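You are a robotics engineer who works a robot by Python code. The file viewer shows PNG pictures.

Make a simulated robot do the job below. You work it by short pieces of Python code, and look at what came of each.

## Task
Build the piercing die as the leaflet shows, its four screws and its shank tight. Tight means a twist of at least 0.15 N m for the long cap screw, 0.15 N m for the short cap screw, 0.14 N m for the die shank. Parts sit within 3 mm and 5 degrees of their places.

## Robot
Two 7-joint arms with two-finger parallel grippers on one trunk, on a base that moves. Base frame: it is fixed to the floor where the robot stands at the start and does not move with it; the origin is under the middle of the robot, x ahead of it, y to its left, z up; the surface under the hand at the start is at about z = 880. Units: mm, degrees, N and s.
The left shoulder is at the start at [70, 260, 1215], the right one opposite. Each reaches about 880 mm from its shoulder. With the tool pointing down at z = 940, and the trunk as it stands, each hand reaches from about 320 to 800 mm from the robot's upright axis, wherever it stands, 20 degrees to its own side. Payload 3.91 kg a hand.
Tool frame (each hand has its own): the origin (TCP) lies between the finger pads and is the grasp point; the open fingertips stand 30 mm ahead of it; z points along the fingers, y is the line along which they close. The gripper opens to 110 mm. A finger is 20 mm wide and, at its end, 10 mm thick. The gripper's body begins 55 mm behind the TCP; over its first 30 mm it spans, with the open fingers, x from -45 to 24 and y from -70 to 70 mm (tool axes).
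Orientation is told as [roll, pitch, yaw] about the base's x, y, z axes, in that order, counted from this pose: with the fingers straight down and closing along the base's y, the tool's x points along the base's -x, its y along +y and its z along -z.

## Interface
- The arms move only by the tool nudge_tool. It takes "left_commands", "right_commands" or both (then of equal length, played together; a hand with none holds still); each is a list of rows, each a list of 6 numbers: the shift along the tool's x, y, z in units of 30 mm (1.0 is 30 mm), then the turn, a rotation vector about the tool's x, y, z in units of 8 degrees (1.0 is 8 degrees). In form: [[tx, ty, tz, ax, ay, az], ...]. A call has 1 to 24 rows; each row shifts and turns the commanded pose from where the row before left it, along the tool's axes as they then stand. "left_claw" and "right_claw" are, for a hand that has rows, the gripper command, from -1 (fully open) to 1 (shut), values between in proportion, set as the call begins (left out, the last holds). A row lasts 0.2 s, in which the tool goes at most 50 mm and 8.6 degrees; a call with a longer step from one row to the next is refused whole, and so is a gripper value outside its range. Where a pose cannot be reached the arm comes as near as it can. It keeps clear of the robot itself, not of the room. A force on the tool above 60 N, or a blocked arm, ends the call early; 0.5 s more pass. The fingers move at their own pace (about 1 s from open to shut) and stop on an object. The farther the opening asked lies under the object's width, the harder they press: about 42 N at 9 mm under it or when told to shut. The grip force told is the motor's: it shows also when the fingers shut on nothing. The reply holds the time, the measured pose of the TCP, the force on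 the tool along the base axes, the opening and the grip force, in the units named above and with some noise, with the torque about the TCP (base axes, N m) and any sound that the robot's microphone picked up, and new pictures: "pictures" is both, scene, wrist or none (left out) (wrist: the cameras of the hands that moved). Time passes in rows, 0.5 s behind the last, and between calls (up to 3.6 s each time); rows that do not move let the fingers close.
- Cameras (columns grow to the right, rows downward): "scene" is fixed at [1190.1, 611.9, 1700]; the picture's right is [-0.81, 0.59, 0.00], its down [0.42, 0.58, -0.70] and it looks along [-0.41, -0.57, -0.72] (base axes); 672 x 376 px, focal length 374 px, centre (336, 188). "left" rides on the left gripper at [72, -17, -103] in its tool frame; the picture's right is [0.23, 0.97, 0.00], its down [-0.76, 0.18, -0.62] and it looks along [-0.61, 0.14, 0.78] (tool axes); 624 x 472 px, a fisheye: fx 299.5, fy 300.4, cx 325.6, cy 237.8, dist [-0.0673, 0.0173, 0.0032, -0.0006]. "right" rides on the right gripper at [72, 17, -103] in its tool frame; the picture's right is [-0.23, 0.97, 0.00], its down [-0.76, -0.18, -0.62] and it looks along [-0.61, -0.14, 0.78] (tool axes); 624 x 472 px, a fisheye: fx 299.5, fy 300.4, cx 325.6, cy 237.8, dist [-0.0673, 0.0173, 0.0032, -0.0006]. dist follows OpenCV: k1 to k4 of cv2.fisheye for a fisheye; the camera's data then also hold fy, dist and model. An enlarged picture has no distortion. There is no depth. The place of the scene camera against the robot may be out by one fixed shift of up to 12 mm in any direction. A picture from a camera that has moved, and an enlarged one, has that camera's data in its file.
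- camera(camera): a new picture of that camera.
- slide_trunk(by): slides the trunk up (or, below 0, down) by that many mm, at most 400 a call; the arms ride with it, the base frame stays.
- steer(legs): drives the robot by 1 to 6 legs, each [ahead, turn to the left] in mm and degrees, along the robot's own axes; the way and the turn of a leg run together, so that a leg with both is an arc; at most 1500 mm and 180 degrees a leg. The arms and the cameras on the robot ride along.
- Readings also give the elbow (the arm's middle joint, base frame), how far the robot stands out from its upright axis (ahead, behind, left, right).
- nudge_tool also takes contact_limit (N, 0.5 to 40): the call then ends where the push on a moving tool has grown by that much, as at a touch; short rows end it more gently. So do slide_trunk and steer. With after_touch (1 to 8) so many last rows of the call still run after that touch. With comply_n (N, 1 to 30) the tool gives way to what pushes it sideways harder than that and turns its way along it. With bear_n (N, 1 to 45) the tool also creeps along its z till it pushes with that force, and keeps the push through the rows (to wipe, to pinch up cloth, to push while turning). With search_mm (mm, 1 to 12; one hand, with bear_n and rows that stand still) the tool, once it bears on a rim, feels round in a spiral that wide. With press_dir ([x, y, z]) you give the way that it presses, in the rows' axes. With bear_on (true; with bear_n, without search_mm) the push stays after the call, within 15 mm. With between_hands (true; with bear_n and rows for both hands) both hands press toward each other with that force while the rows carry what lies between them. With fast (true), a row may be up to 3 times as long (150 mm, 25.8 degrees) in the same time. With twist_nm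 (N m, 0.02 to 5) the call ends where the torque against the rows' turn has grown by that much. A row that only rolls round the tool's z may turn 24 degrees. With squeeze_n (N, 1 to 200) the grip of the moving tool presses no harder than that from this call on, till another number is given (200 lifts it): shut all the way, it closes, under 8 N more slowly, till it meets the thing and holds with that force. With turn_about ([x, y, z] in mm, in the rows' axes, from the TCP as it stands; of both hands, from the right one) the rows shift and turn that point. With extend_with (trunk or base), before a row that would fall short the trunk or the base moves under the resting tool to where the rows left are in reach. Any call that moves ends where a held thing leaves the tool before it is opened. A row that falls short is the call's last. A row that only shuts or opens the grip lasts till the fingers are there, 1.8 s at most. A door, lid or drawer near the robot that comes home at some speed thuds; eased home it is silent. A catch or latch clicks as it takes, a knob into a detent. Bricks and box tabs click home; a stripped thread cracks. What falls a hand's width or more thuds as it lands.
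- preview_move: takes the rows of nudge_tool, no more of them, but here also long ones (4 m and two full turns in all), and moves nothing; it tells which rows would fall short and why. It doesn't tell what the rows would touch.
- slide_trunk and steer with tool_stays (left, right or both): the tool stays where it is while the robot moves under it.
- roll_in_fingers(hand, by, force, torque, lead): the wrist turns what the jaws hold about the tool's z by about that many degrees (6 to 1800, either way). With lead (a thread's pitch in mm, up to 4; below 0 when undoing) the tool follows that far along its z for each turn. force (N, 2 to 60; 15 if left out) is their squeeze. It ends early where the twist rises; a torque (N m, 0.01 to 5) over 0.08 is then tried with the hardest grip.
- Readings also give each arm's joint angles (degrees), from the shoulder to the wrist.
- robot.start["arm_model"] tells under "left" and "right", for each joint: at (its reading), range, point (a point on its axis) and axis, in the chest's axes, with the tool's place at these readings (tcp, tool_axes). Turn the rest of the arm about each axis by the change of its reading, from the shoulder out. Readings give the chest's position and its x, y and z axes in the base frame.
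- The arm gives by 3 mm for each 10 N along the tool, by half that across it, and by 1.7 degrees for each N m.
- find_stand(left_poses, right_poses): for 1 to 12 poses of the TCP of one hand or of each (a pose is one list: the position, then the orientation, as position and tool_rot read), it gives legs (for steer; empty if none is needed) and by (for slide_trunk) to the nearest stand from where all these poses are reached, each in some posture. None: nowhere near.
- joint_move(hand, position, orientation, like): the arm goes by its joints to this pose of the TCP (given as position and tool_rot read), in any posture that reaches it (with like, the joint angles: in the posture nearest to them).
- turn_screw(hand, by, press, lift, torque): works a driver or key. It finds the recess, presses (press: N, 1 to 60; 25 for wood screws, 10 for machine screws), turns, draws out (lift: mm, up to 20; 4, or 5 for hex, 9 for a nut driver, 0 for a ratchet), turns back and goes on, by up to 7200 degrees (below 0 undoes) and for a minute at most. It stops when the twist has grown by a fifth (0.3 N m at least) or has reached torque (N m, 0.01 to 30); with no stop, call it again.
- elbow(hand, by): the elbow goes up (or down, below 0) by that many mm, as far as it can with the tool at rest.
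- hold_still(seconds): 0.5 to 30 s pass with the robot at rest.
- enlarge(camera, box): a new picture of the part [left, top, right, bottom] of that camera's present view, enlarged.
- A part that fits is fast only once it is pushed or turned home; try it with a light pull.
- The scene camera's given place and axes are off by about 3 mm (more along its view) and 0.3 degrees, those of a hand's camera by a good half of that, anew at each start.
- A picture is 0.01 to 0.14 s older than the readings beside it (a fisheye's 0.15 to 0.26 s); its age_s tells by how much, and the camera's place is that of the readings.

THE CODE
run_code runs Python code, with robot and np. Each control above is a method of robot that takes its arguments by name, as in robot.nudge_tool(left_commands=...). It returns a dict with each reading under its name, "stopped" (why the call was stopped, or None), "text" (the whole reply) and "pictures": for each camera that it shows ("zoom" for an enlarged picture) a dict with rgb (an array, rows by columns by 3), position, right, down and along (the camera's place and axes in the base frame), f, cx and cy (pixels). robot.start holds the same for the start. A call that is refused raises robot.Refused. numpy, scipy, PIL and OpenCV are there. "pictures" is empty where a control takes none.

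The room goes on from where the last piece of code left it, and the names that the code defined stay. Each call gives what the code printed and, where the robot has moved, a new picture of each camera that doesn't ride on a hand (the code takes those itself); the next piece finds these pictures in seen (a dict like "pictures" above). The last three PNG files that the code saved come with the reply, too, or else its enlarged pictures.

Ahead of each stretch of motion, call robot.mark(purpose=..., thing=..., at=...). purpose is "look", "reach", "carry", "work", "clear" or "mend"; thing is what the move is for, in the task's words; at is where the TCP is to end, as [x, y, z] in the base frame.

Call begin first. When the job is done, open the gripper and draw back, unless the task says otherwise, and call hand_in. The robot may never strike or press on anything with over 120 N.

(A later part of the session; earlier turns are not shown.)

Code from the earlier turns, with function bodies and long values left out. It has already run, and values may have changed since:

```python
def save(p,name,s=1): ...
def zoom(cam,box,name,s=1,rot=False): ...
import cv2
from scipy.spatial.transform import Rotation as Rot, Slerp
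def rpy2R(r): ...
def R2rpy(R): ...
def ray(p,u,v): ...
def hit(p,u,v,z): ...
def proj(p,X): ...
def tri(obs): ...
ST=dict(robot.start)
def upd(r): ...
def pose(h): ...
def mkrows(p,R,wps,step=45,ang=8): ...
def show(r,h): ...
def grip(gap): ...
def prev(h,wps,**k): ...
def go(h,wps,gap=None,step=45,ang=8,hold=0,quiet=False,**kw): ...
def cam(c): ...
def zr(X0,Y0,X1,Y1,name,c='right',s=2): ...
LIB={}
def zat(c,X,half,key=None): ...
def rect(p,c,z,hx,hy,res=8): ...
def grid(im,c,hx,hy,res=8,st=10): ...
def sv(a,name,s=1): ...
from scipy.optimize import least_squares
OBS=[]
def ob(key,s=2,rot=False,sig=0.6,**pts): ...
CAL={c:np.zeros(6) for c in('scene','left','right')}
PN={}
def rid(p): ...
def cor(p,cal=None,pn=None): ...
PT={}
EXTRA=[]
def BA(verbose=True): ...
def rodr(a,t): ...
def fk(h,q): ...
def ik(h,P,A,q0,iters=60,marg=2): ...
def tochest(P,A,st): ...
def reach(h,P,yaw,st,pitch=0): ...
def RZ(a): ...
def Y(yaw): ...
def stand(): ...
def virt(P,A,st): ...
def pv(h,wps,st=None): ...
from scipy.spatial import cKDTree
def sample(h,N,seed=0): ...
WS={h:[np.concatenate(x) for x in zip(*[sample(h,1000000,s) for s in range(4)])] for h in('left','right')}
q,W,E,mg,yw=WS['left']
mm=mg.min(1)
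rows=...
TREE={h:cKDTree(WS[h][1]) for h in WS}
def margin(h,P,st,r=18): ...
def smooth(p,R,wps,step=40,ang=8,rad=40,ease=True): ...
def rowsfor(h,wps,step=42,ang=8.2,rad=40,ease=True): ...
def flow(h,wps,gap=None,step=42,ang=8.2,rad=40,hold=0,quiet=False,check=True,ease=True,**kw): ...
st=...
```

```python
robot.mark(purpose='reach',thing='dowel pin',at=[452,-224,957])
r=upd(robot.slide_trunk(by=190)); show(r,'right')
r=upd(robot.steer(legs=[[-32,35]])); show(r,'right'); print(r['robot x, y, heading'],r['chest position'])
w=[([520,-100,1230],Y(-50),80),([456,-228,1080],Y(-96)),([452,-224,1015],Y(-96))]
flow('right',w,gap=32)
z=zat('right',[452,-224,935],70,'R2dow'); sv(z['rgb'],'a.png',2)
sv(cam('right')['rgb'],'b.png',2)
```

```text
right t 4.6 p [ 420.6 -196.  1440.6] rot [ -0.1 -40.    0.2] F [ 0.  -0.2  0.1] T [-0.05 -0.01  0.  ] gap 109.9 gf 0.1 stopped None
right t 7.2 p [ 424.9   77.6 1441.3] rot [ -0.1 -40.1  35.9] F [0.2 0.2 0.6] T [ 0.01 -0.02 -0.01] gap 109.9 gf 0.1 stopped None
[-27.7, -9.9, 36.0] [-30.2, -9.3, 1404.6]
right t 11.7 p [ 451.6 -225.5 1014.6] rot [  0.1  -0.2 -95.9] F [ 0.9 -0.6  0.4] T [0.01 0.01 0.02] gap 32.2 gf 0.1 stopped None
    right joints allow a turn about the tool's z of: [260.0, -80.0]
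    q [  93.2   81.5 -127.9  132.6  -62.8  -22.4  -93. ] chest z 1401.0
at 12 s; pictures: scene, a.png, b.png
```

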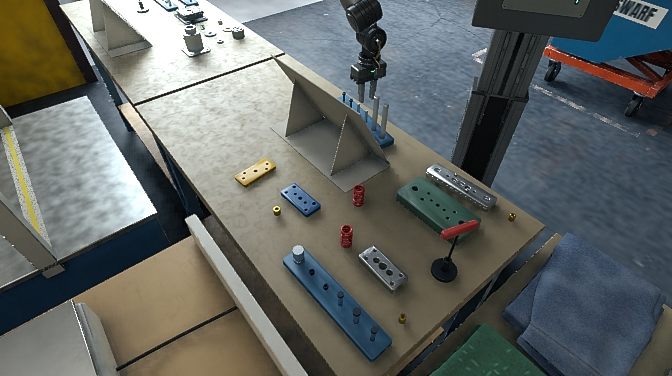

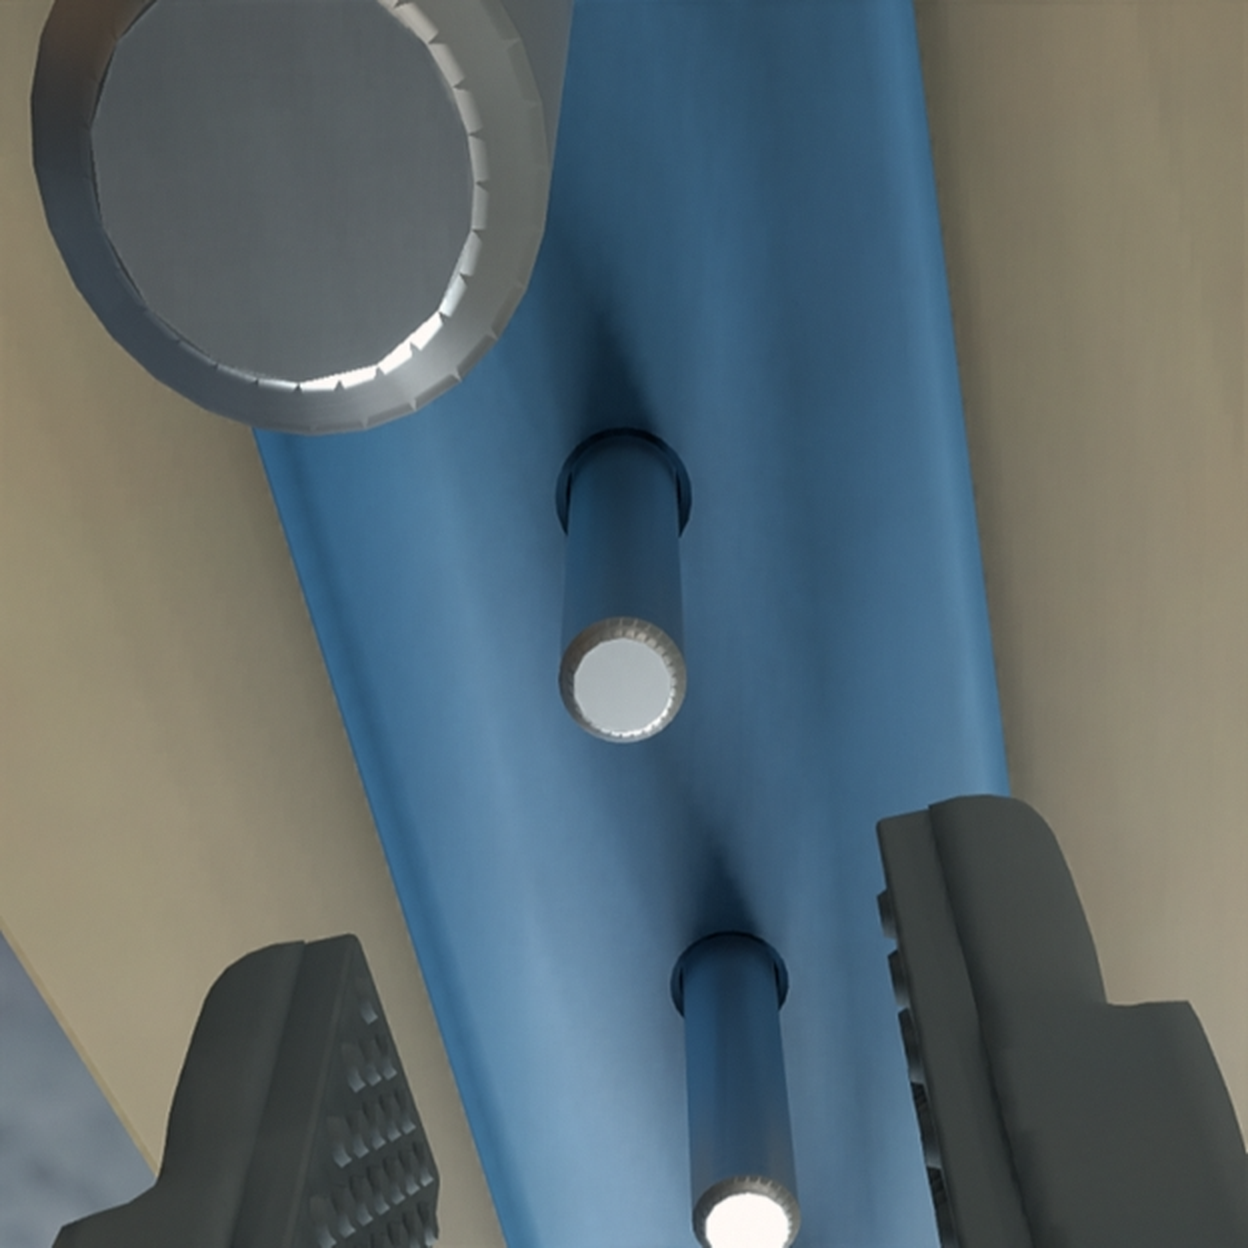

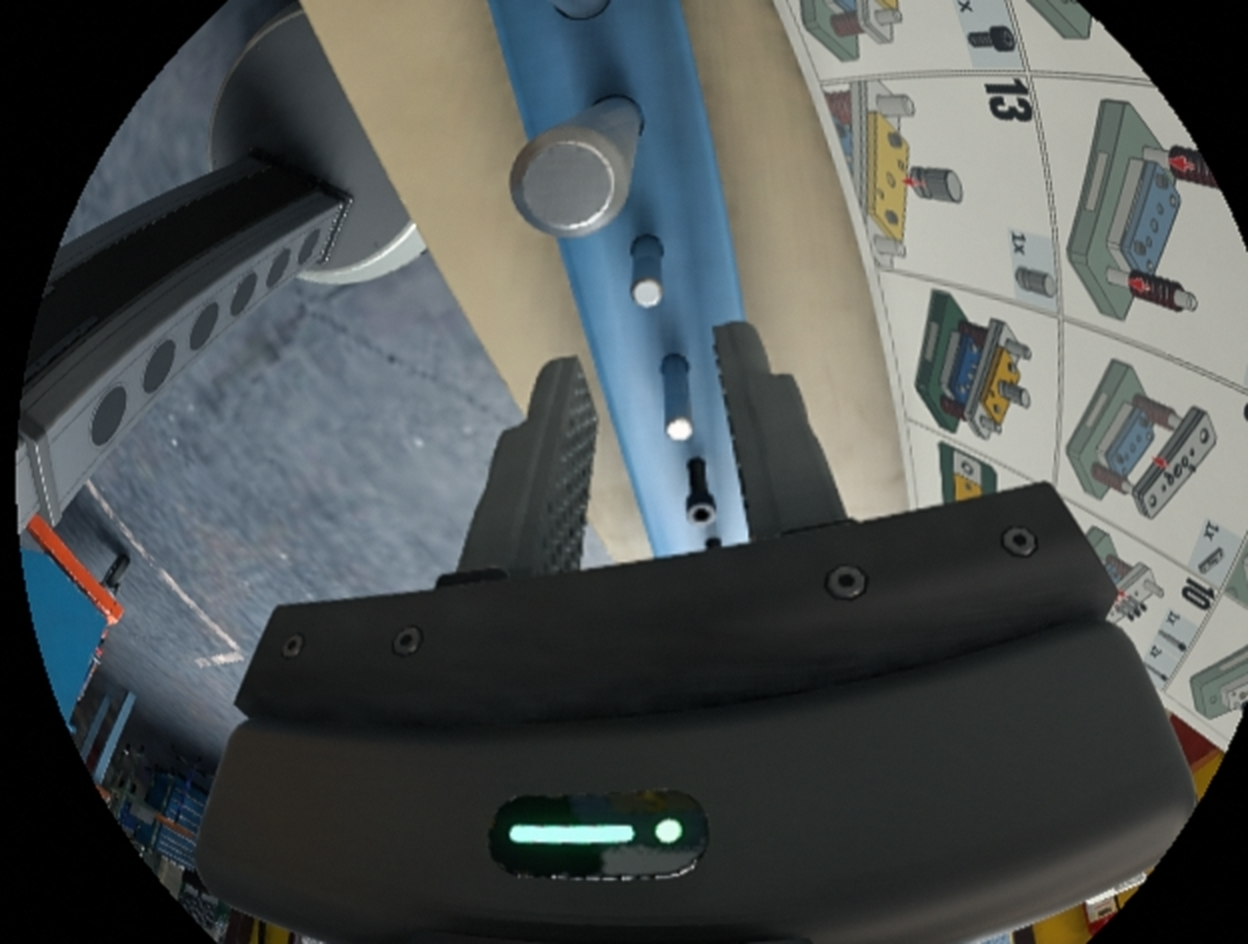

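```python
def intool(z,cal=None):
    """camera of picture z in the tool frame (nominal mount + calibration)"""
    c=z['cam']; q=dict(z); m=MOUNT[c]; cal=CAL[c] if cal is None else cal
    A=m[1]; o=m[0]+A@cal[:3]; A=A@Rot.from_rotvec(cal[3:],degrees=True).as_matrix()
    q.update(position=o,right=A[:,0],down=A[:,1],along=A[:,2]); return q
MOUNT={}
for c in('left','right'):
    zs=[z for z in LIB.values() if z['cam']==c]
    os_=[z['tR'].T@(np.array(z['position'])-z['tp']) for z in zs]; As=[z['tR'].T@np.stack([z['right'],z['down'],z['along']],1) for z in zs]
    print(c,np.array(os_)); U,_,Vt=np.linalg.svd(np.mean(As,0)); MOUNT[c]=(np.mean(os_,0),U@Vt)
z=LIB['R2dow']
print('pred',proj(cor(z),[PT['dow1'],PT['dow2'],PT['post2']])*2)
for cal in (np.zeros(6),None):
    print([hit(intool(z,cal),X/2,Y_/2,30) for X,Y_ in((355,935),(878,822),(440,1180))])
ob('R2dow',dow1=(624,686),dow2=(747,1226)); ob('R2dow',sig=3,post2=(283,165))
BA(['dow1','dow2','post2','bDL','bDR'])
print([hit(intool(z),X/2,Y_/2,30) for X,Y_ in((355,935),(878,822),(440,1180))])
print('dia',np.linalg.norm(hit(cor(z),559/2,680/2,940)-hit(cor(z),687/2,680/2,940)),np.linalg.norm(hit(cor(z),32/2,120/2,1025)-hit(cor(z),552/2,150/2,1025)))
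```

```text
left [[  71.11  -16.66 -102.75]
 [  71.11  -16.66 -102.75]]
right [[  72.81   16.71 -104.44]
 [  72.81   16.71 -104.44]
 [  73.8    16.7  -103.2 ]
 [  70.72   16.76 -102.62]]
pred [[ 655.42  726.32]
 [ 774.42 1242.57]
 [ 362.95  288.54]]
[array([ 10.59, -16.76,  30.  ]), array([10.61, 17.65, 30.  ]), array([ -8.85, -16.68,  30.  ])]
[array([ 11.06, -18.7 ,  30.  ]), array([11.11, 16.51, 30.  ]), array([ -8.82, -18.61,  30.  ])]
scene [-0.96  8.24 -5.91  0.07  0.1   0.1 ] sd [2.85 3.76 2.98 0.15 0.14 0.13]
left [ 1.13  0.34 -2.73 -0.12 -0.09  0.12] sd [1.22 1.01 1.44 0.14 0.14 0.12]
right [ 0.97  1.96 -1.71  0.13 -0.08 -0.09] sd [0.62 0.99 0.86 0.13 0.1  0.11]
bDL [563.85 269.09 907.83] [1.13 1.18 1.8 ]
bDR [569.52 177.41 907.87] [1.04 1.   1.75]
dow1 [ 452.99 -220.89  943.62] [0.6  0.56 1.44]
dow2 [ 446.97 -273.06  944.25] [0.64 0.73 1.42]
post2 [ 458.96 -168.15 1029.39] [0.56 0.49 1.23]
[array([  9.13, -16.72,  30.  ]), array([ 9.18, 18.32, 30.  ]), array([-10.64, -16.61,  30.  ])]
dia 10.380753587856887 19.187923216012322
at 12 s; pictures: none, as the robot has not moved
```

```python
for i in range(4):
    r=upd(robot.hold_still(seconds=0.5)); out=[]
    for c in('right','left'):
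        P=cam(c); p,R=pose(c); A=np.stack([P['right'],P['down'],P['along']],1)
        print(c,p,np.array(ST[c+'_tool_rot']),P['position'],R.T@(P['position']-p),Rot.from_matrix(MOUNT[c][1].T@R.T@A).as_rotvec(degrees=True))
    print(r['robot x, y, heading'],r['chest position'],r['right_wrist_force'],r['right_wrist_torque'])
```

```text
right [ 451.9 -225.4 1014.5] [  0.1  -0.2 -95.9] [ 475.7 -156.4 1117. ] [  70.72   16.76 -102.72] [ 0.05 -0.03  0.04]
left [ 193.3  582.6 1316.5] [-0.1  0.  35.7] [ 144.1  526.4 1419.8] [  72.75  -17.11 -103.27] [-0.01  0.    0.12]
[-27.7, -9.9, 36.0] [-29.3, -9.4, 1401.0] [-0.5, 1.2, 0.0] [-0.02, 0.02, 0.0]
right [ 452.1 -225.2 1014.5] [  0.1  -0.2 -95.9] [ 475.9 -156.3 1116.9] [  70.62   16.77 -102.62] [ 0.04 -0.03  0.03]
left [ 193.5  582.8 1316.5] [-0.1  0.  35.7] [ 144.3  526.6 1419.7] [  72.75  -17.11 -103.17] [0.   0.   0.12]
[-27.7, -9.9, 36.0] [-30.1, -10.1, 1401.3] [0.6, -0.1, 0.8] [0.03, 0.01, -0.02]
right [ 452.1 -225.2 1014.5] [  0.1  -0.2 -95.9] [ 475.9 -156.2 1116.9] [  70.72   16.76 -102.62] [ 0.04 -0.03  0.03]
left [ 193.5  582.9 1316.4] [-0.1  0.  35.7] [ 144.3  526.6 1419.7] [  72.81  -17.19 -103.27] [0.   0.   0.12]
[-27.7, -9.9, 36.0] [-30.1, -10.0, 1401.3] [1.3, 0.4, 0.3] [-0.01, -0.02, -0.02]
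right [ 452.  -225.2 1014.5] [  0.1  -0.2 -95.9] [ 475.9 -156.2 1116.9] [  70.73   16.86 -102.62] [ 0.04 -0.03  0.03]
left [ 193.4  582.8 1316.5] [-0.1  0.  35.7] [ 144.3  526.6 1419.7] [  72.67  -17.17 -103.17] [ 0.   -0.    0.12]
[-27.7, -9.9, 36.0] [-30.2, -10.0, 1401.3] [0.1, 0.0, -0.2] [0.03, 0.0, 0.01]
at 14 s; pictures: scene
```

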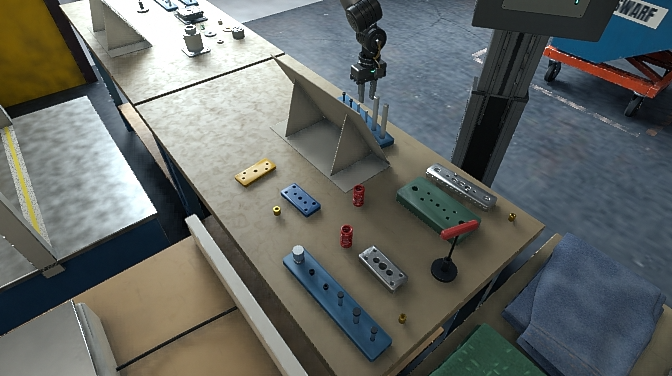

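```python
MOUNT['left']=(np.array([72.,-17,-103]),MOUNT['left'][1]); MOUNT['right']=(np.array([72.,17,-103]),MOUNT['right'][1])
print(MOUNT)
HYP=[2]
def cor(p,cal=None,pn=None):
    cal=CAL[p['cam']] if cal is None else cal
    if p['cam']!='scene' and HYP[0]==2:
        m=MOUNT[p['cam']]; o=p['tp']+p['tR']@m[0]; A=p['tR']@m[1]
    else:
        A=np.stack([p['right'],p['down'],p['along']],1).astype(float); U,_,Vt=np.linalg.svd(A); A=U@Vt; o=np.array(p['position'],float)
    o=o+A@cal[:3]; A=A@Rot.from_rotvec(cal[3:],degrees=True).as_matrix()
    if pn is None: pn=PN.get(rid(p))
    if pn is not None and p['cam']!='scene':
        D=Rot.from_rotvec(pn[3:],degrees=True).as_matrix(); o=p['tp']+pn[:3]+D@(o-p['tp']); A=D@A
    q=dict(p); q.update(position=o,right=A[:,0],down=A[:,1],along=A[:,2]); return q
for H in (1,2):
    HYP[0]=H; print('H',H); BA(['dow1','dow2','bC','dC']); 
    for k,v in PN.items(): print('  ',k,v)
    print([hit(intool(LIB['R2dow']),X/2,Y_/2,30) for X,Y_ in((355,935),(878,822),(440,1180))])
```

```text
{'left': (array([  72.,  -17., -103.]), array([[ 0.23, -0.76, -0.61],
       [ 0.97,  0.18,  0.14],
       [-0.  , -0.62,  0.78]])), 'right': (array([  72.,   17., -103.]), array([[-0.23, -0.76, -0.61],
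       [ 0.97, -0.18, -0.14],
       [ 0.  , -0.62,  0.78]]))}
H 1
scene [-0.96  8.24 -5.91  0.07  0.1   0.1 ] sd [2.85 3.76 2.98 0.15 0.14 0.13]
left [ 1.13  0.34 -2.73 -0.12 -0.09  0.12] sd [1.22 1.01 1.44 0.14 0.14 0.12]
right [ 0.97  1.96 -1.71  0.13 -0.08 -0.09] sd [0.62 0.99 0.86 0.13 0.1  0.11]
bC [550.77 219.81 907.89] [1.06 1.07 1.76]
dC [803.44 276.51 898.85] [1.56 1.37 1.98]
dow1 [ 452.99 -220.89  943.62] [0.6  0.56 1.44]
dow2 [ 446.97 -273.06  944.25] [0.64 0.73 1.42]
   ('left', np.float64(455.3), np.float64(334.6), np.float64(1229.8)) [-0.04  0.05  0.07  0.   -0.05 -0.07]
   ('right', np.float64(296.6), np.float64(-180.2), np.float64(1282.6)) [-0.19  0.58 -0.23  0.08  0.76  0.04]
   ('right', np.float64(305.9), np.float64(-55.6), np.float64(1310.6)) [ 0.24 -0.49  0.22 -0.23 -0.2  -0.01]
   ('right', np.float64(475.4), np.float64(-156.5), np.float64(1117.0)) [-0.01 -0.1  -0.06  0.03 -0.02  0.03]
[array([  8.91, -16.27,  30.  ]), array([ 8.96, 18.6 , 30.  ]), array([-10.76, -16.16,  30.  ])]
H 2
scene [ 0.2   7.12 -3.02  0.01  0.08  0.07] sd [2.83 3.64 2.89 0.14 0.14 0.13]
left [ 0.82  0.92 -1.59 -0.17 -0.08  0.09] sd [1.16 1.05 1.29 0.15 0.13 0.12]
right [ 1.32  1.61 -1.56  0.2  -0.04 -0.1 ] sd [0.63 0.94 0.83 0.14 0.1  0.12]
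R1rack rms 0.89 max 2.65 post2
bC [551.17 219.91 908.92] [1.06 1.03 1.66]
dC [802.89 276.59 900.11] [1.55 1.33 1.88]
dow1 [ 453.98 -219.29  944.12] [0.59 0.54 1.38]
dow2 [ 448.06 -271.3   944.7 ] [0.63 0.71 1.37]
   ('left', np.float64(455.3), np.float64(334.6), np.float64(1229.8)) [-0.    0.04  0.07  0.   -0.06 -0.06]
   ('right', np.float64(296.6), np.float64(-180.2), np.float64(1282.6)) [-0.19  0.64 -0.16  0.07  0.67  0.09]
   ('right', np.float64(305.9), np.float64(-55.6), np.float64(1310.6)) [ 0.19 -0.52  0.19 -0.2  -0.17 -0.02]
   ('right', np.float64(475.4), np.float64(-156.5), np.float64(1117.0)) [-0.   -0.1  -0.09  0.04 -0.01  0.02]
[array([  9.34, -15.64,  30.  ]), array([ 9.4 , 19.11, 30.  ]), array([-10.25, -15.52,  30.  ])]
at 14 s; pictures: none, as the robot has not moved
```

```python
old=LIB['R2dow']
z=zat('right',[452,-224,935],70,'R3dow'); sv(z['rgb'],'a.png',2)
print({k:(old[k],z[k]) for k in('f','cx','cy')})
z=zat('right',[446,-276,935],70,'R3b'); sv(z['rgb'],'b.png',2)
z=zat('scene',[452,-224,990],32,'Sfing'); sv(z['rgb'],'c.png',2)
```

```text
{'f': (1129.1, 1129.1), 'cx': (319.4, 319.4), 'cy': (698.4, 698.4)}
at 14 s; pictures: a.png, b.png, c.png
```

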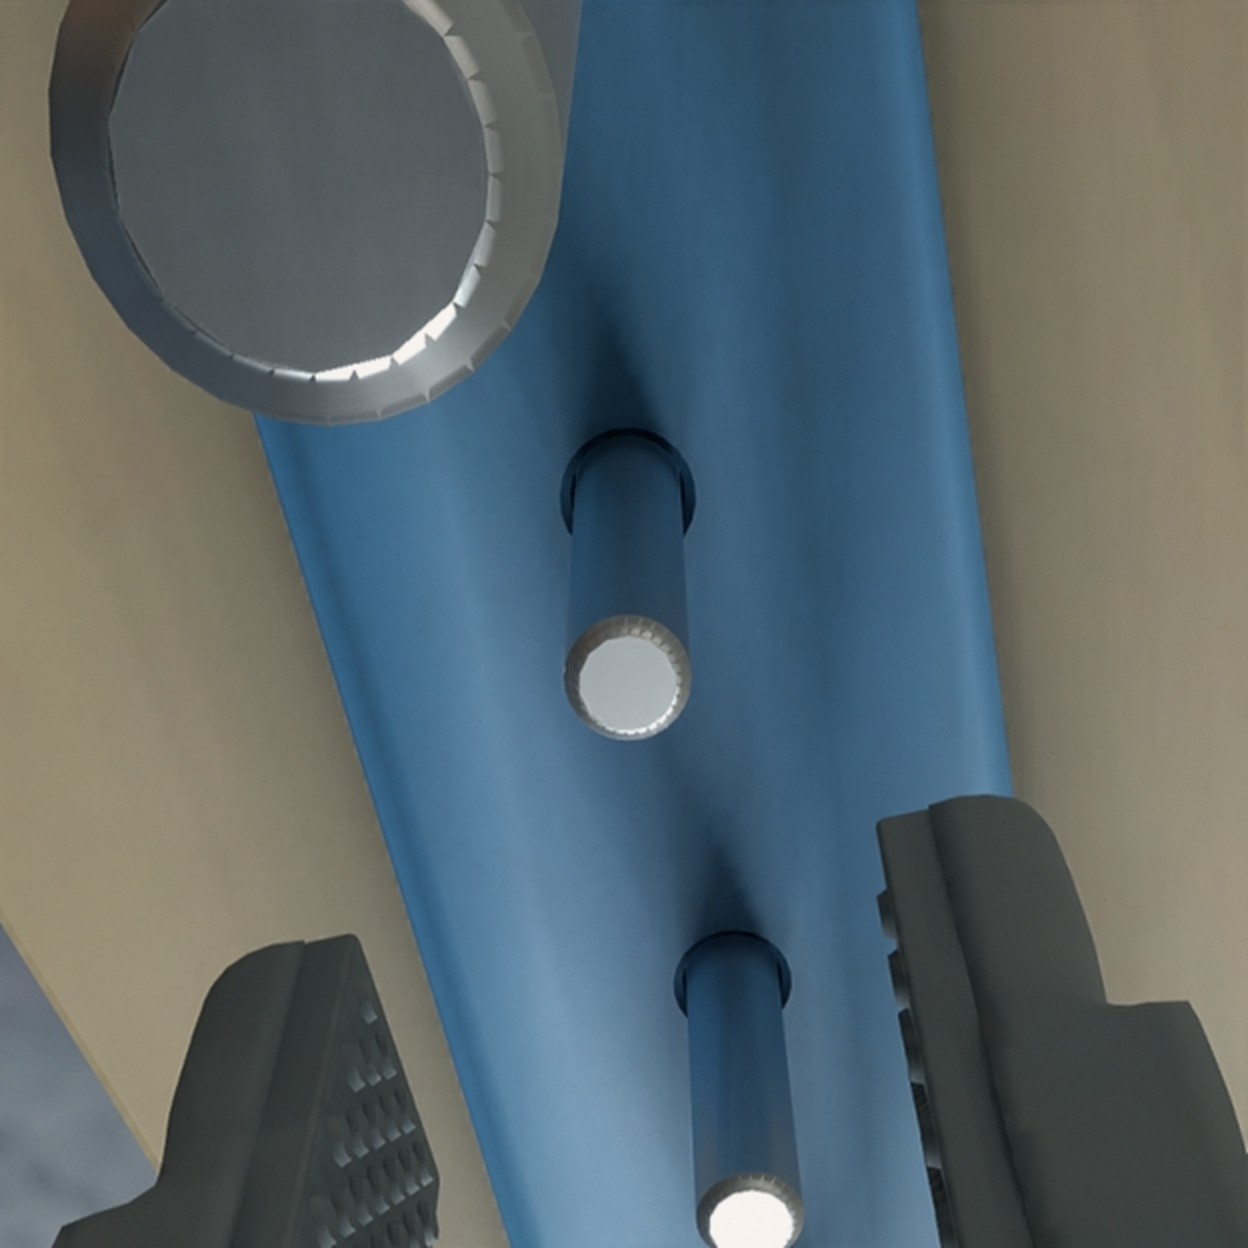

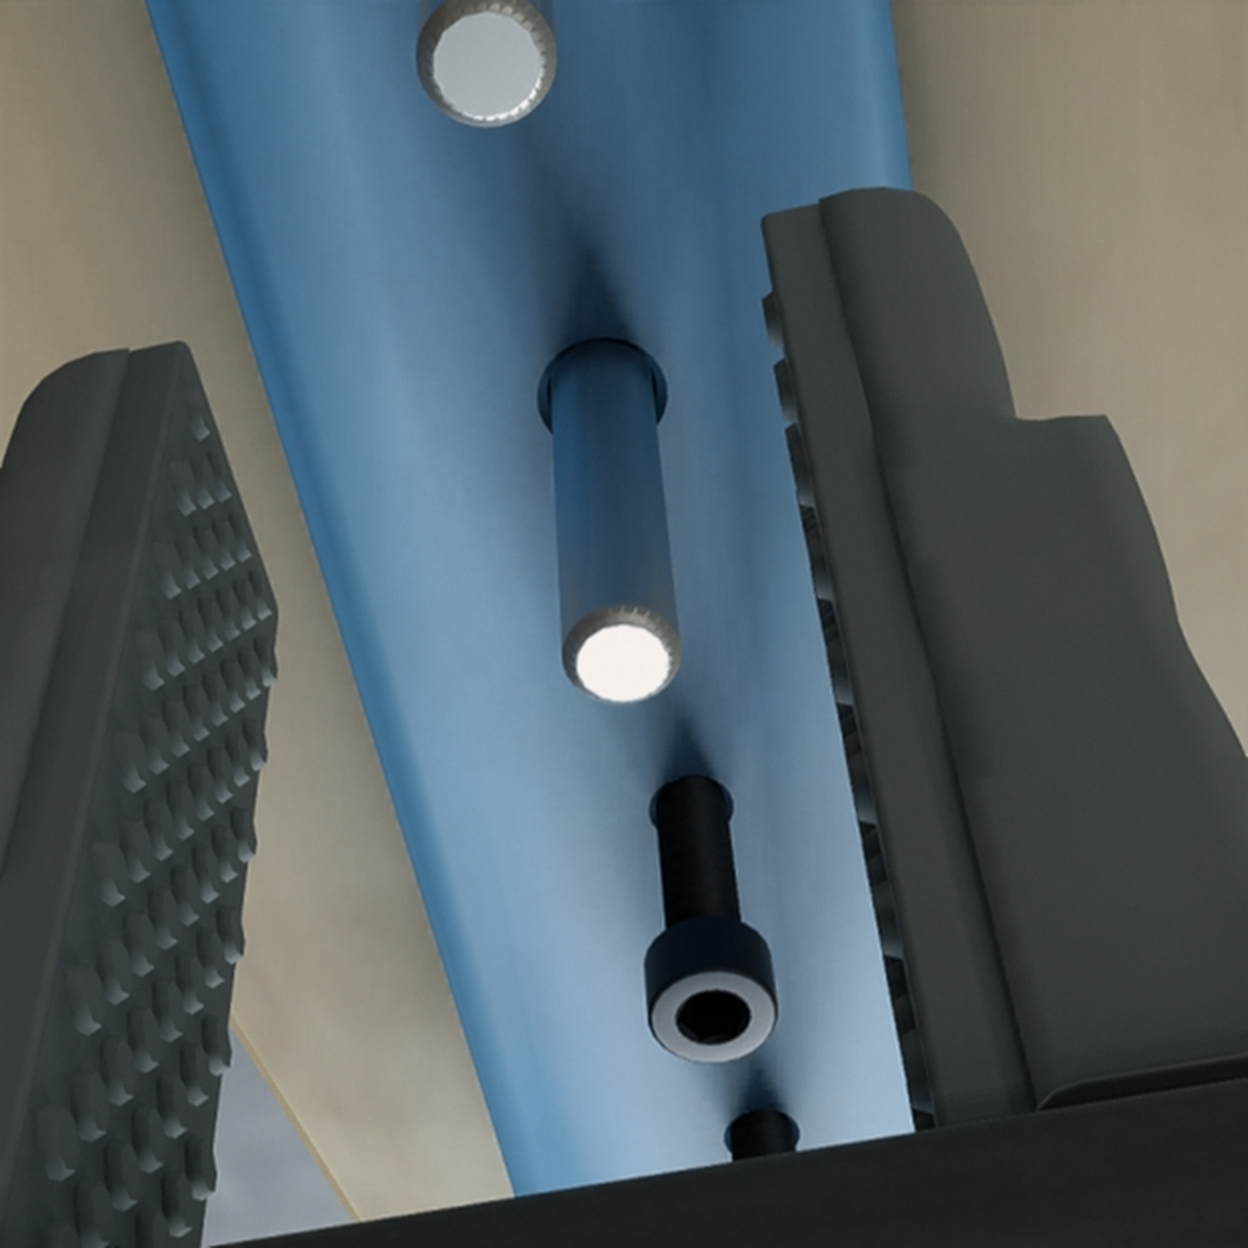

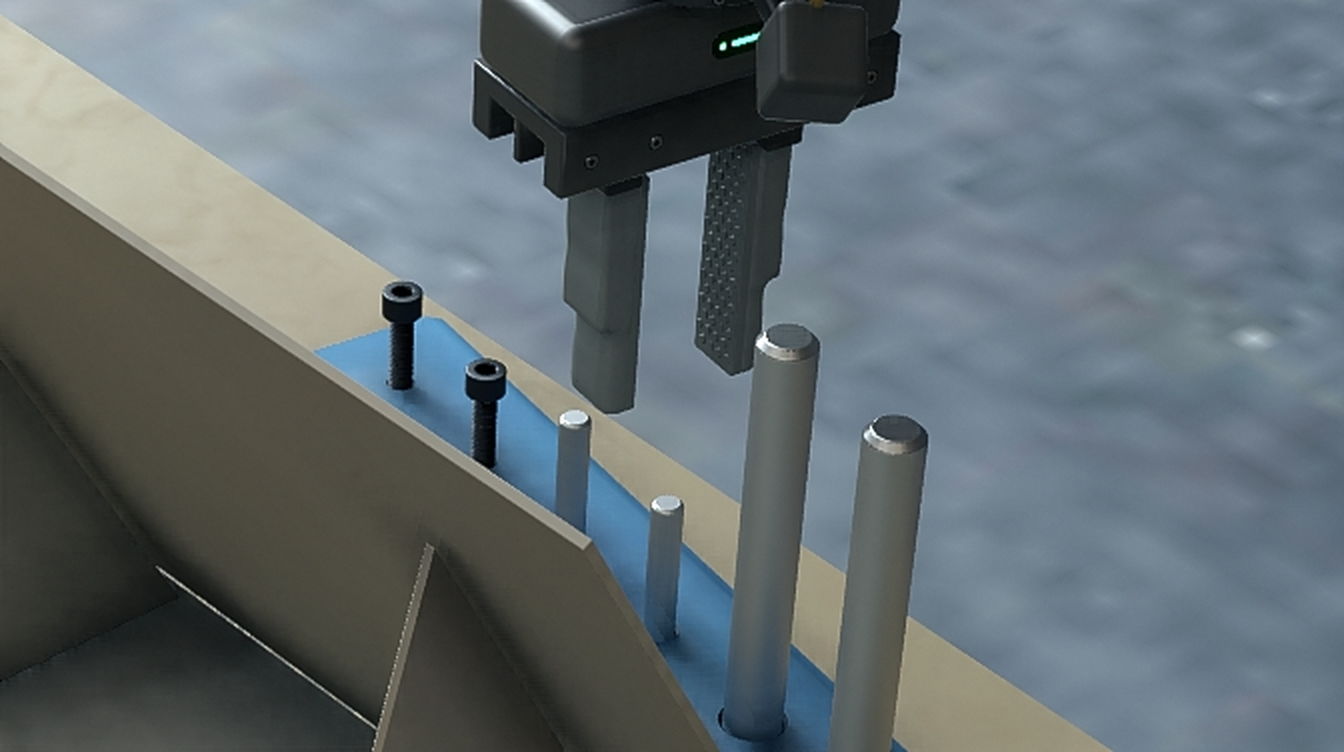

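```python
PRI={rid(LIB['R1base']):np.array([2,2,2,.6,.6,.6])}
FING=[]  # (key, X, Y, tool point) fingertip corners seen by the hand's own camera
def BA(verbose=True,rep=True):
    names=sorted({o[1] for o in OBS}); names=[n for n in names if sum(o[1]==n for o in OBS)>1]
    obs=[o for o in OBS if o[1] in names]
    keys=sorted({o[0] for o in obs}); rids=sorted({rid(LIB[k]) for k in keys if LIB[k]['cam']!='scene'})
    X0=[PT[n] if n in PT else tri([(cor(LIB[o[0]]),o[2],o[3]) for o in obs if o[1]==n])[0] for n in names]
    x0=np.concatenate([CAL['scene'],CAL['left'],CAL['right']]+[PN.get(r,np.zeros(6)) for r in rids]+X0)
    n0=18+6*len(rids)
    by={k:[o for o in obs if o[0]==k] for k in keys}
    idx={k:[names.index(o[1]) for o in by[k]] for k in keys}
    uv={k:np.array([o[2:4] for o in by[k]]) for k in keys}; sg={k:np.array([o[4] for o in by[k]])[:,None] for k in keys}
    pri=np.array([PRI.get(r,[.6,.6,.6,.1,.1,.1]) for r in rids])
    def f(x):
        cal=dict(scene=x[:6],left=x[6:12],right=x[12:18]); pn=x[18:n0].reshape(-1,6); X=x[n0:].reshape(-1,3); res=[]
        for k in keys:
            p=LIB[k]; q=cor(p,cal[p['cam']],pn[rids.index(rid(p))] if p['cam']!='scene' else np.zeros(6))
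            res.append(((proj(q,X[idx[k]])-uv[k])/sg[k]).ravel())
        res.append(cal['scene']/[7,7,7,.25,.25,.25])
        for c in('left','right'): res.append(cal[c]/[1.3,1.3,1.6,.15,.15,.15])
        res.append((pn/pri).ravel())
        for k,u,v,Xt in FING: res.append((proj(intool(LIB[k],cal[LIB[k]['cam']]),Xt)[0]-[u,v])/3)
        P=dict(zip(names,X))
        for e in EXTRA: res.append(np.atleast_1d(e(P,cal)))
        return np.concatenate(res)
    s=least_squares(f,x0,loss='soft_l1',f_scale=2,x_scale='jac',ftol=1e-5)
    x=s.x
    CAL.update(scene=x[:6],left=x[6:12],right=x[12:18])
    for r,v in zip(rids,x[18:n0].reshape(-1,6)): PN[r]=v
    for n,v in zip(names,x[n0:].reshape(-1,3)): PT[n]=v
    cov=np.linalg.inv(s.jac.T@s.jac); sd=np.sqrt(np.diag(cov))
    if verbose:
        print('cost %.1f'%s.cost)
        if rep:
            for i,c in enumerate(CAL): print(c,CAL[c],'sd',sd[6*i:6*i+6])
        i=0
        for k in keys:
            m=2*len(by[k]); e=s.fun[i:i+m]; i+=m
            if np.abs(e).max()>2.5: print(k,'rms %.2f max %.2f'%(np.sqrt((e**2).mean()),np.abs(e).max()),by[k][np.abs(e).argmax()//2][1])
        for j,n in enumerate(names):
            if verbose is True or n in verbose: print(n,PT[n],sd[n0+3*j:n0+3*j+3])
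OBS[:]=[o for o in OBS if o[0]!='R2dow']
ob('R3dow',dow1=(628.5,683),dow2=(750,1224),fA=(356,934),fC=(441,1180)); ob('R3dow',sig=3,post2=(297,152))
ob('R3b',dow1=(487,66),dow2=(623,663),ls1=(713,1016))
ob('Sfing',sig=1,fA=(731,376),fC=(696,346))
FING+=[('R3dow',356/2,934/2,[10,-17.1,30]),('R3dow',877/2,821/2,[10,17.1,30]),('R3dow',441/2,1180/2,[-10,-17.1,30])]
for H in (1,2):
    HYP[0]=H; print('H',H); BA(['dow1','dow2','bC','dC','fA','fC','ls1']); 
    for k,v in PN.items(): print('  ',k[0],np.array(k[1:]),v)
    z=LIB['R3dow']; print([hit(intool(z),X/2,Y_/2,30) for X,Y_ in((356,934),(877,821),(441,1180))])
    A=z['tR'];print('dow1 in tool',hit(intool(z),628.5/2,683/2,z['tp'][2]-PT['dow1'][2]))
```

```text
H 1
cost 16.9
scene [-1.31  8.68 -1.05  0.08  0.19  0.01] sd [2.93 3.7  3.27 0.15 0.14 0.14]
left [ 0.28 -0.79 -1.33  0.02 -0.11  0.13] sd [1.15 1.09 1.28 0.13 0.14 0.13]
right [-0.73  0.7   0.5   0.03  0.04 -0.11] sd [0.37 0.42 0.89 0.12 0.11 0.13]
bC [549.48 218.97 906.99] [1.08 1.08 1.69]
dC [801.25 275.4  897.17] [1.64 1.38 1.86]
dow1 [ 452.48 -219.93  942.95] [0.55 0.72 1.34]
dow2 [ 446.57 -271.8   943.32] [0.59 0.91 1.32]
fA [ 435.18 -215.64  982.33] [0.67 0.89 1.62]
fC [ 433.14 -235.4   981.94] [0.72 1.14 1.77]
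ls1 [ 440.61 -323.73  931.17] [0.64 1.08 1.37]
   left [ 455.3  334.6 1229.8] [-0.25  0.    0.03 -0.01 -0.   -0.08]
   right [ 296.6 -180.2 1282.6] [-0.67  3.29 -0.36  0.06  1.11 -0.06]
   right [ 305.9  -55.6 1310.6] [ 0.46 -0.22  0.29 -0.04 -0.05  0.01]
   right [ 475.4 -156.5 1117. ] [-0.   -0.1  -0.09  0.04 -0.01  0.02]
   right [ 475.9 -156.2 1116.9] [-0.17 -0.04 -0.25  0.04 -0.04  0.05]
[array([  9.76, -17.09,  30.  ]), array([ 9.88, 17.02, 30.  ]), array([ -9.65, -16.98,  30.  ])]
dow1 in tool [ 6.52  0.06 71.55]
H 2
cost 15.5
scene [ 0.11  7.33  1.4   0.06  0.16 -0.04] sd [2.89 3.63 3.24 0.15 0.13 0.14]
left [ 0.02 -0.19 -0.99 -0.01 -0.11  0.08] sd [1.14 1.04 1.24 0.13 0.14 0.12]
right [-0.76  0.86  0.32  0.08  0.07 -0.09] sd [0.37 0.43 0.88 0.12 0.11 0.13]
bC [549.37 218.89 908.75] [1.06 1.07 1.66]
dC [800.2  275.32 898.99] [1.61 1.37 1.82]
dow1 [ 453.14 -218.51  944.44] [0.54 0.72 1.33]
dow2 [ 447.29 -270.15  944.78] [0.58 0.91 1.31]
fA [ 435.92 -214.21  983.7 ] [0.66 0.89 1.61]
fC [ 433.9  -233.87  983.32] [0.71 1.14 1.75]
ls1 [ 441.4  -321.86  932.67] [0.63 1.08 1.36]
   left [ 455.3  334.6 1229.8] [-0.11 -0.02  0.08 -0.01 -0.01 -0.06]
   right [ 296.6 -180.2 1282.6] [-0.73  4.02  0.35 -0.05  1.06  0.01]
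   right [ 305.9  -55.6 1310.6] [ 0.18 -0.1   0.11 -0.01 -0.02 -0.  ]
   right [ 475.4 -156.5 1117. ] [-0.   -0.1  -0.09  0.04 -0.01  0.02]
   right [ 475.9 -156.2 1116.9] [-0.02 -0.16 -0.19  0.04 -0.04  0.05]
[array([  9.79, -17.05,  30.  ]), array([ 9.89, 17.09, 30.  ]), array([ -9.63, -16.94,  30.  ])]
dow1 in tool [ 7.15  0.29 70.06]
at 14 s; pictures: none, as the robot has not moved
```

```python
HYP[0]=2
def rest(h=None,s=0.5):
    r=upd(robot.hold_still(seconds=s)); return r
robot.mark(purpose='reach',thing='dowel pin',at=[453,-218.6,959])
flow('right',[([453,-218.8,990],Y(-96)),([453,-218.7,959],Y(-96))],step=12,hold=2,contact_limit=6)
z=zat('right',[453,-218.6,925],75,'R4dow'); sv(z['rgb'],'a.png',2)
print(proj(cor(z),[PT['dow1'],PT['dow2']])*2)
z=zat('scene',[452,-224,990],32,'S4'); sv(z['rgb'],'b.png',2)
```

```text
right t 16.6 p [ 453.7 -218.1  960.4] rot [ -0.4   0.  -95.9] F [ 0.4  0.2 -0.4] T [ 0.01 -0.02  0.01] gap 32.2 gf 0.0 stopped None
    left_mean force: [-0.42, -0.2, -0.33] | right_mean force: [-0.43, -0.07, -0.21] | right joints allow a turn about the tool's z of: [270.0, -70.0]
    q [  76.3   76.7 -122.5  124.   -51.   -26.2  -99.7] chest z 1406.1
[[ 657.88  831.31]
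 [ 804.01 1403.57]]
at 17 s; pictures: scene, a.png, b.png
```

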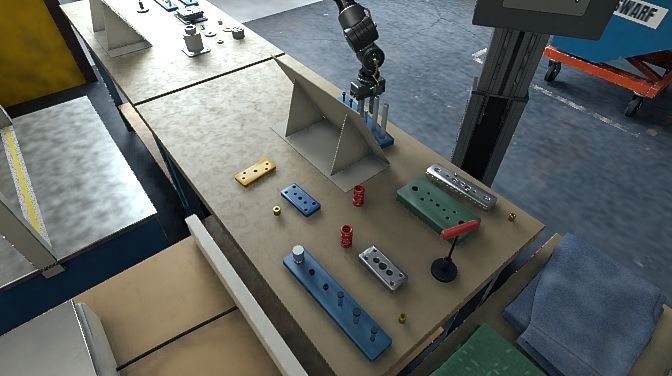

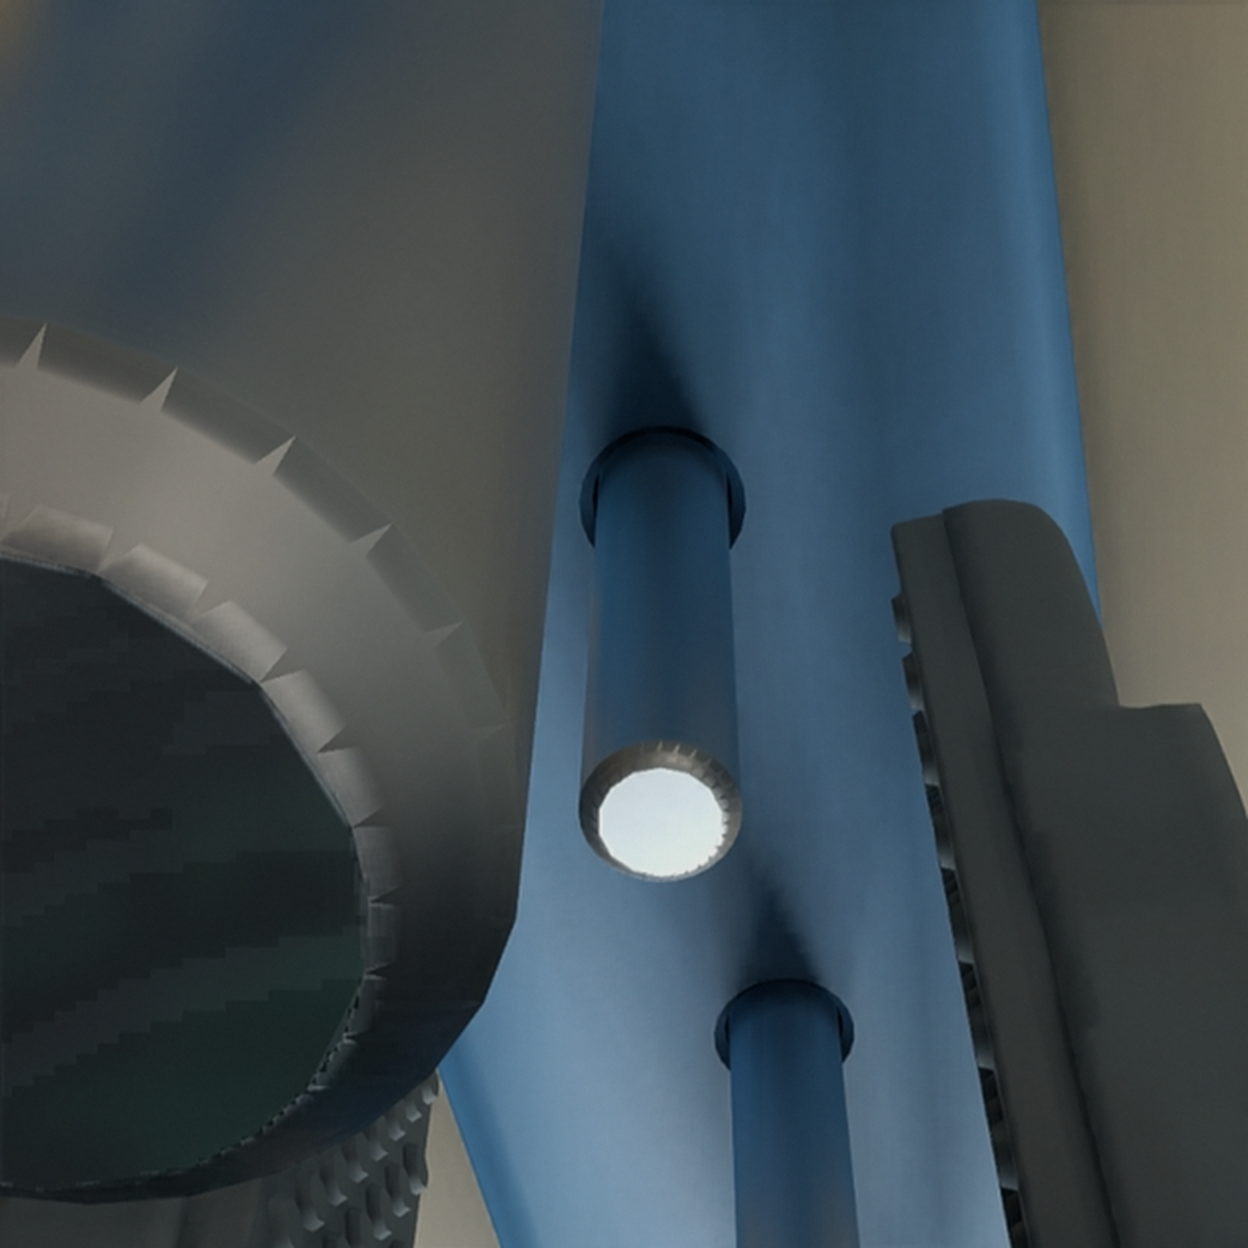

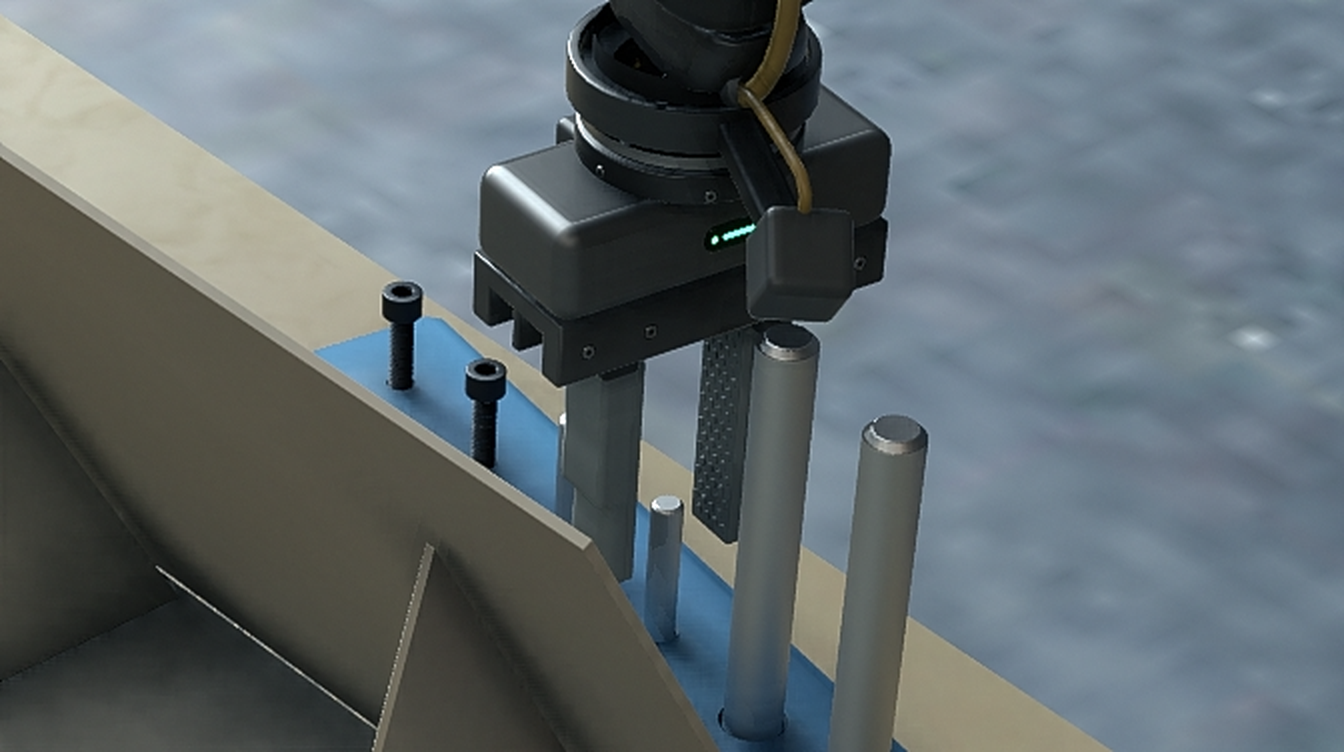

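```python
ob('R4dow',dow1=(662,822))
def shut(h,gap=0,**kw):
    r=upd(robot.nudge_tool(**{h+'_commands':[[0.]*6],h+'_claw':grip(gap)},**kw)); show(r,h); return r
shut('right')
robot.mark(purpose='carry',thing='dowel pin',at=[563,268.5,955])
p,R=pose('right')
flow('right',[(p+[0,0,30],R)],step=15,contact_limit=15) if False else None
flow('right',[(p+[0,0,62],R,25),([520,-205,1045],Y(-96)),([530,-50,1045],Y(-94)),([563,268.5,1045],Y(-90),35),([563,268.5,1003],Y(-90))],step=38,hold=2)
z=zat('right',[563,262,925],70,'R5'); sv(z['rgb'],'a.png',2)
print(proj(cor(z),[PT['bDL'],PT['bSL'],PT['bL'],PT['bC']])*2)
z=zat('scene',[563,262,925],31,'S5'); sv(z['rgb'],'b.png',2)
```

```text
right t 17.4 p [ 454.  -218.1  960.3] rot [ -0.4   0.  -95.9] F [0.  0.2 0.2] T [-0.01 -0.02 -0.03] gap 8.3 gf 42.0 stopped None
    left_mean force: [-0.09, -0.05, -0.03] | right_mean force: [-0.12, 0.2, 0.12] | right joints allow a turn about the tool's z of: [270.0, -70.0]
right t 21.6 p [ 564.3  264.4 1003.3] rot [  0.1   0.2 -90.1] F [-0.1  0.2 -0.6] T [-0.01 -0.04  0.03] gap 8.3 gf 41.6 stopped None
    left_mean force: [0.41, -0.1, -0.68] | right_mean force: [0.22, -0.01, -0.53] | right joints allow a turn about the tool's z of: [300.0, -100.0]
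    q [  83.4    0.  -115.7   42.7  -67.    13.7  -97.1] chest z 1405.6
[[ 593.71  571.36]
 [ 256.93  695.5 ]
 [ 510.07  872.37]
 [ 582.36 1075.05]]
at 22 s; pictures: scene, a.png, b.png
```

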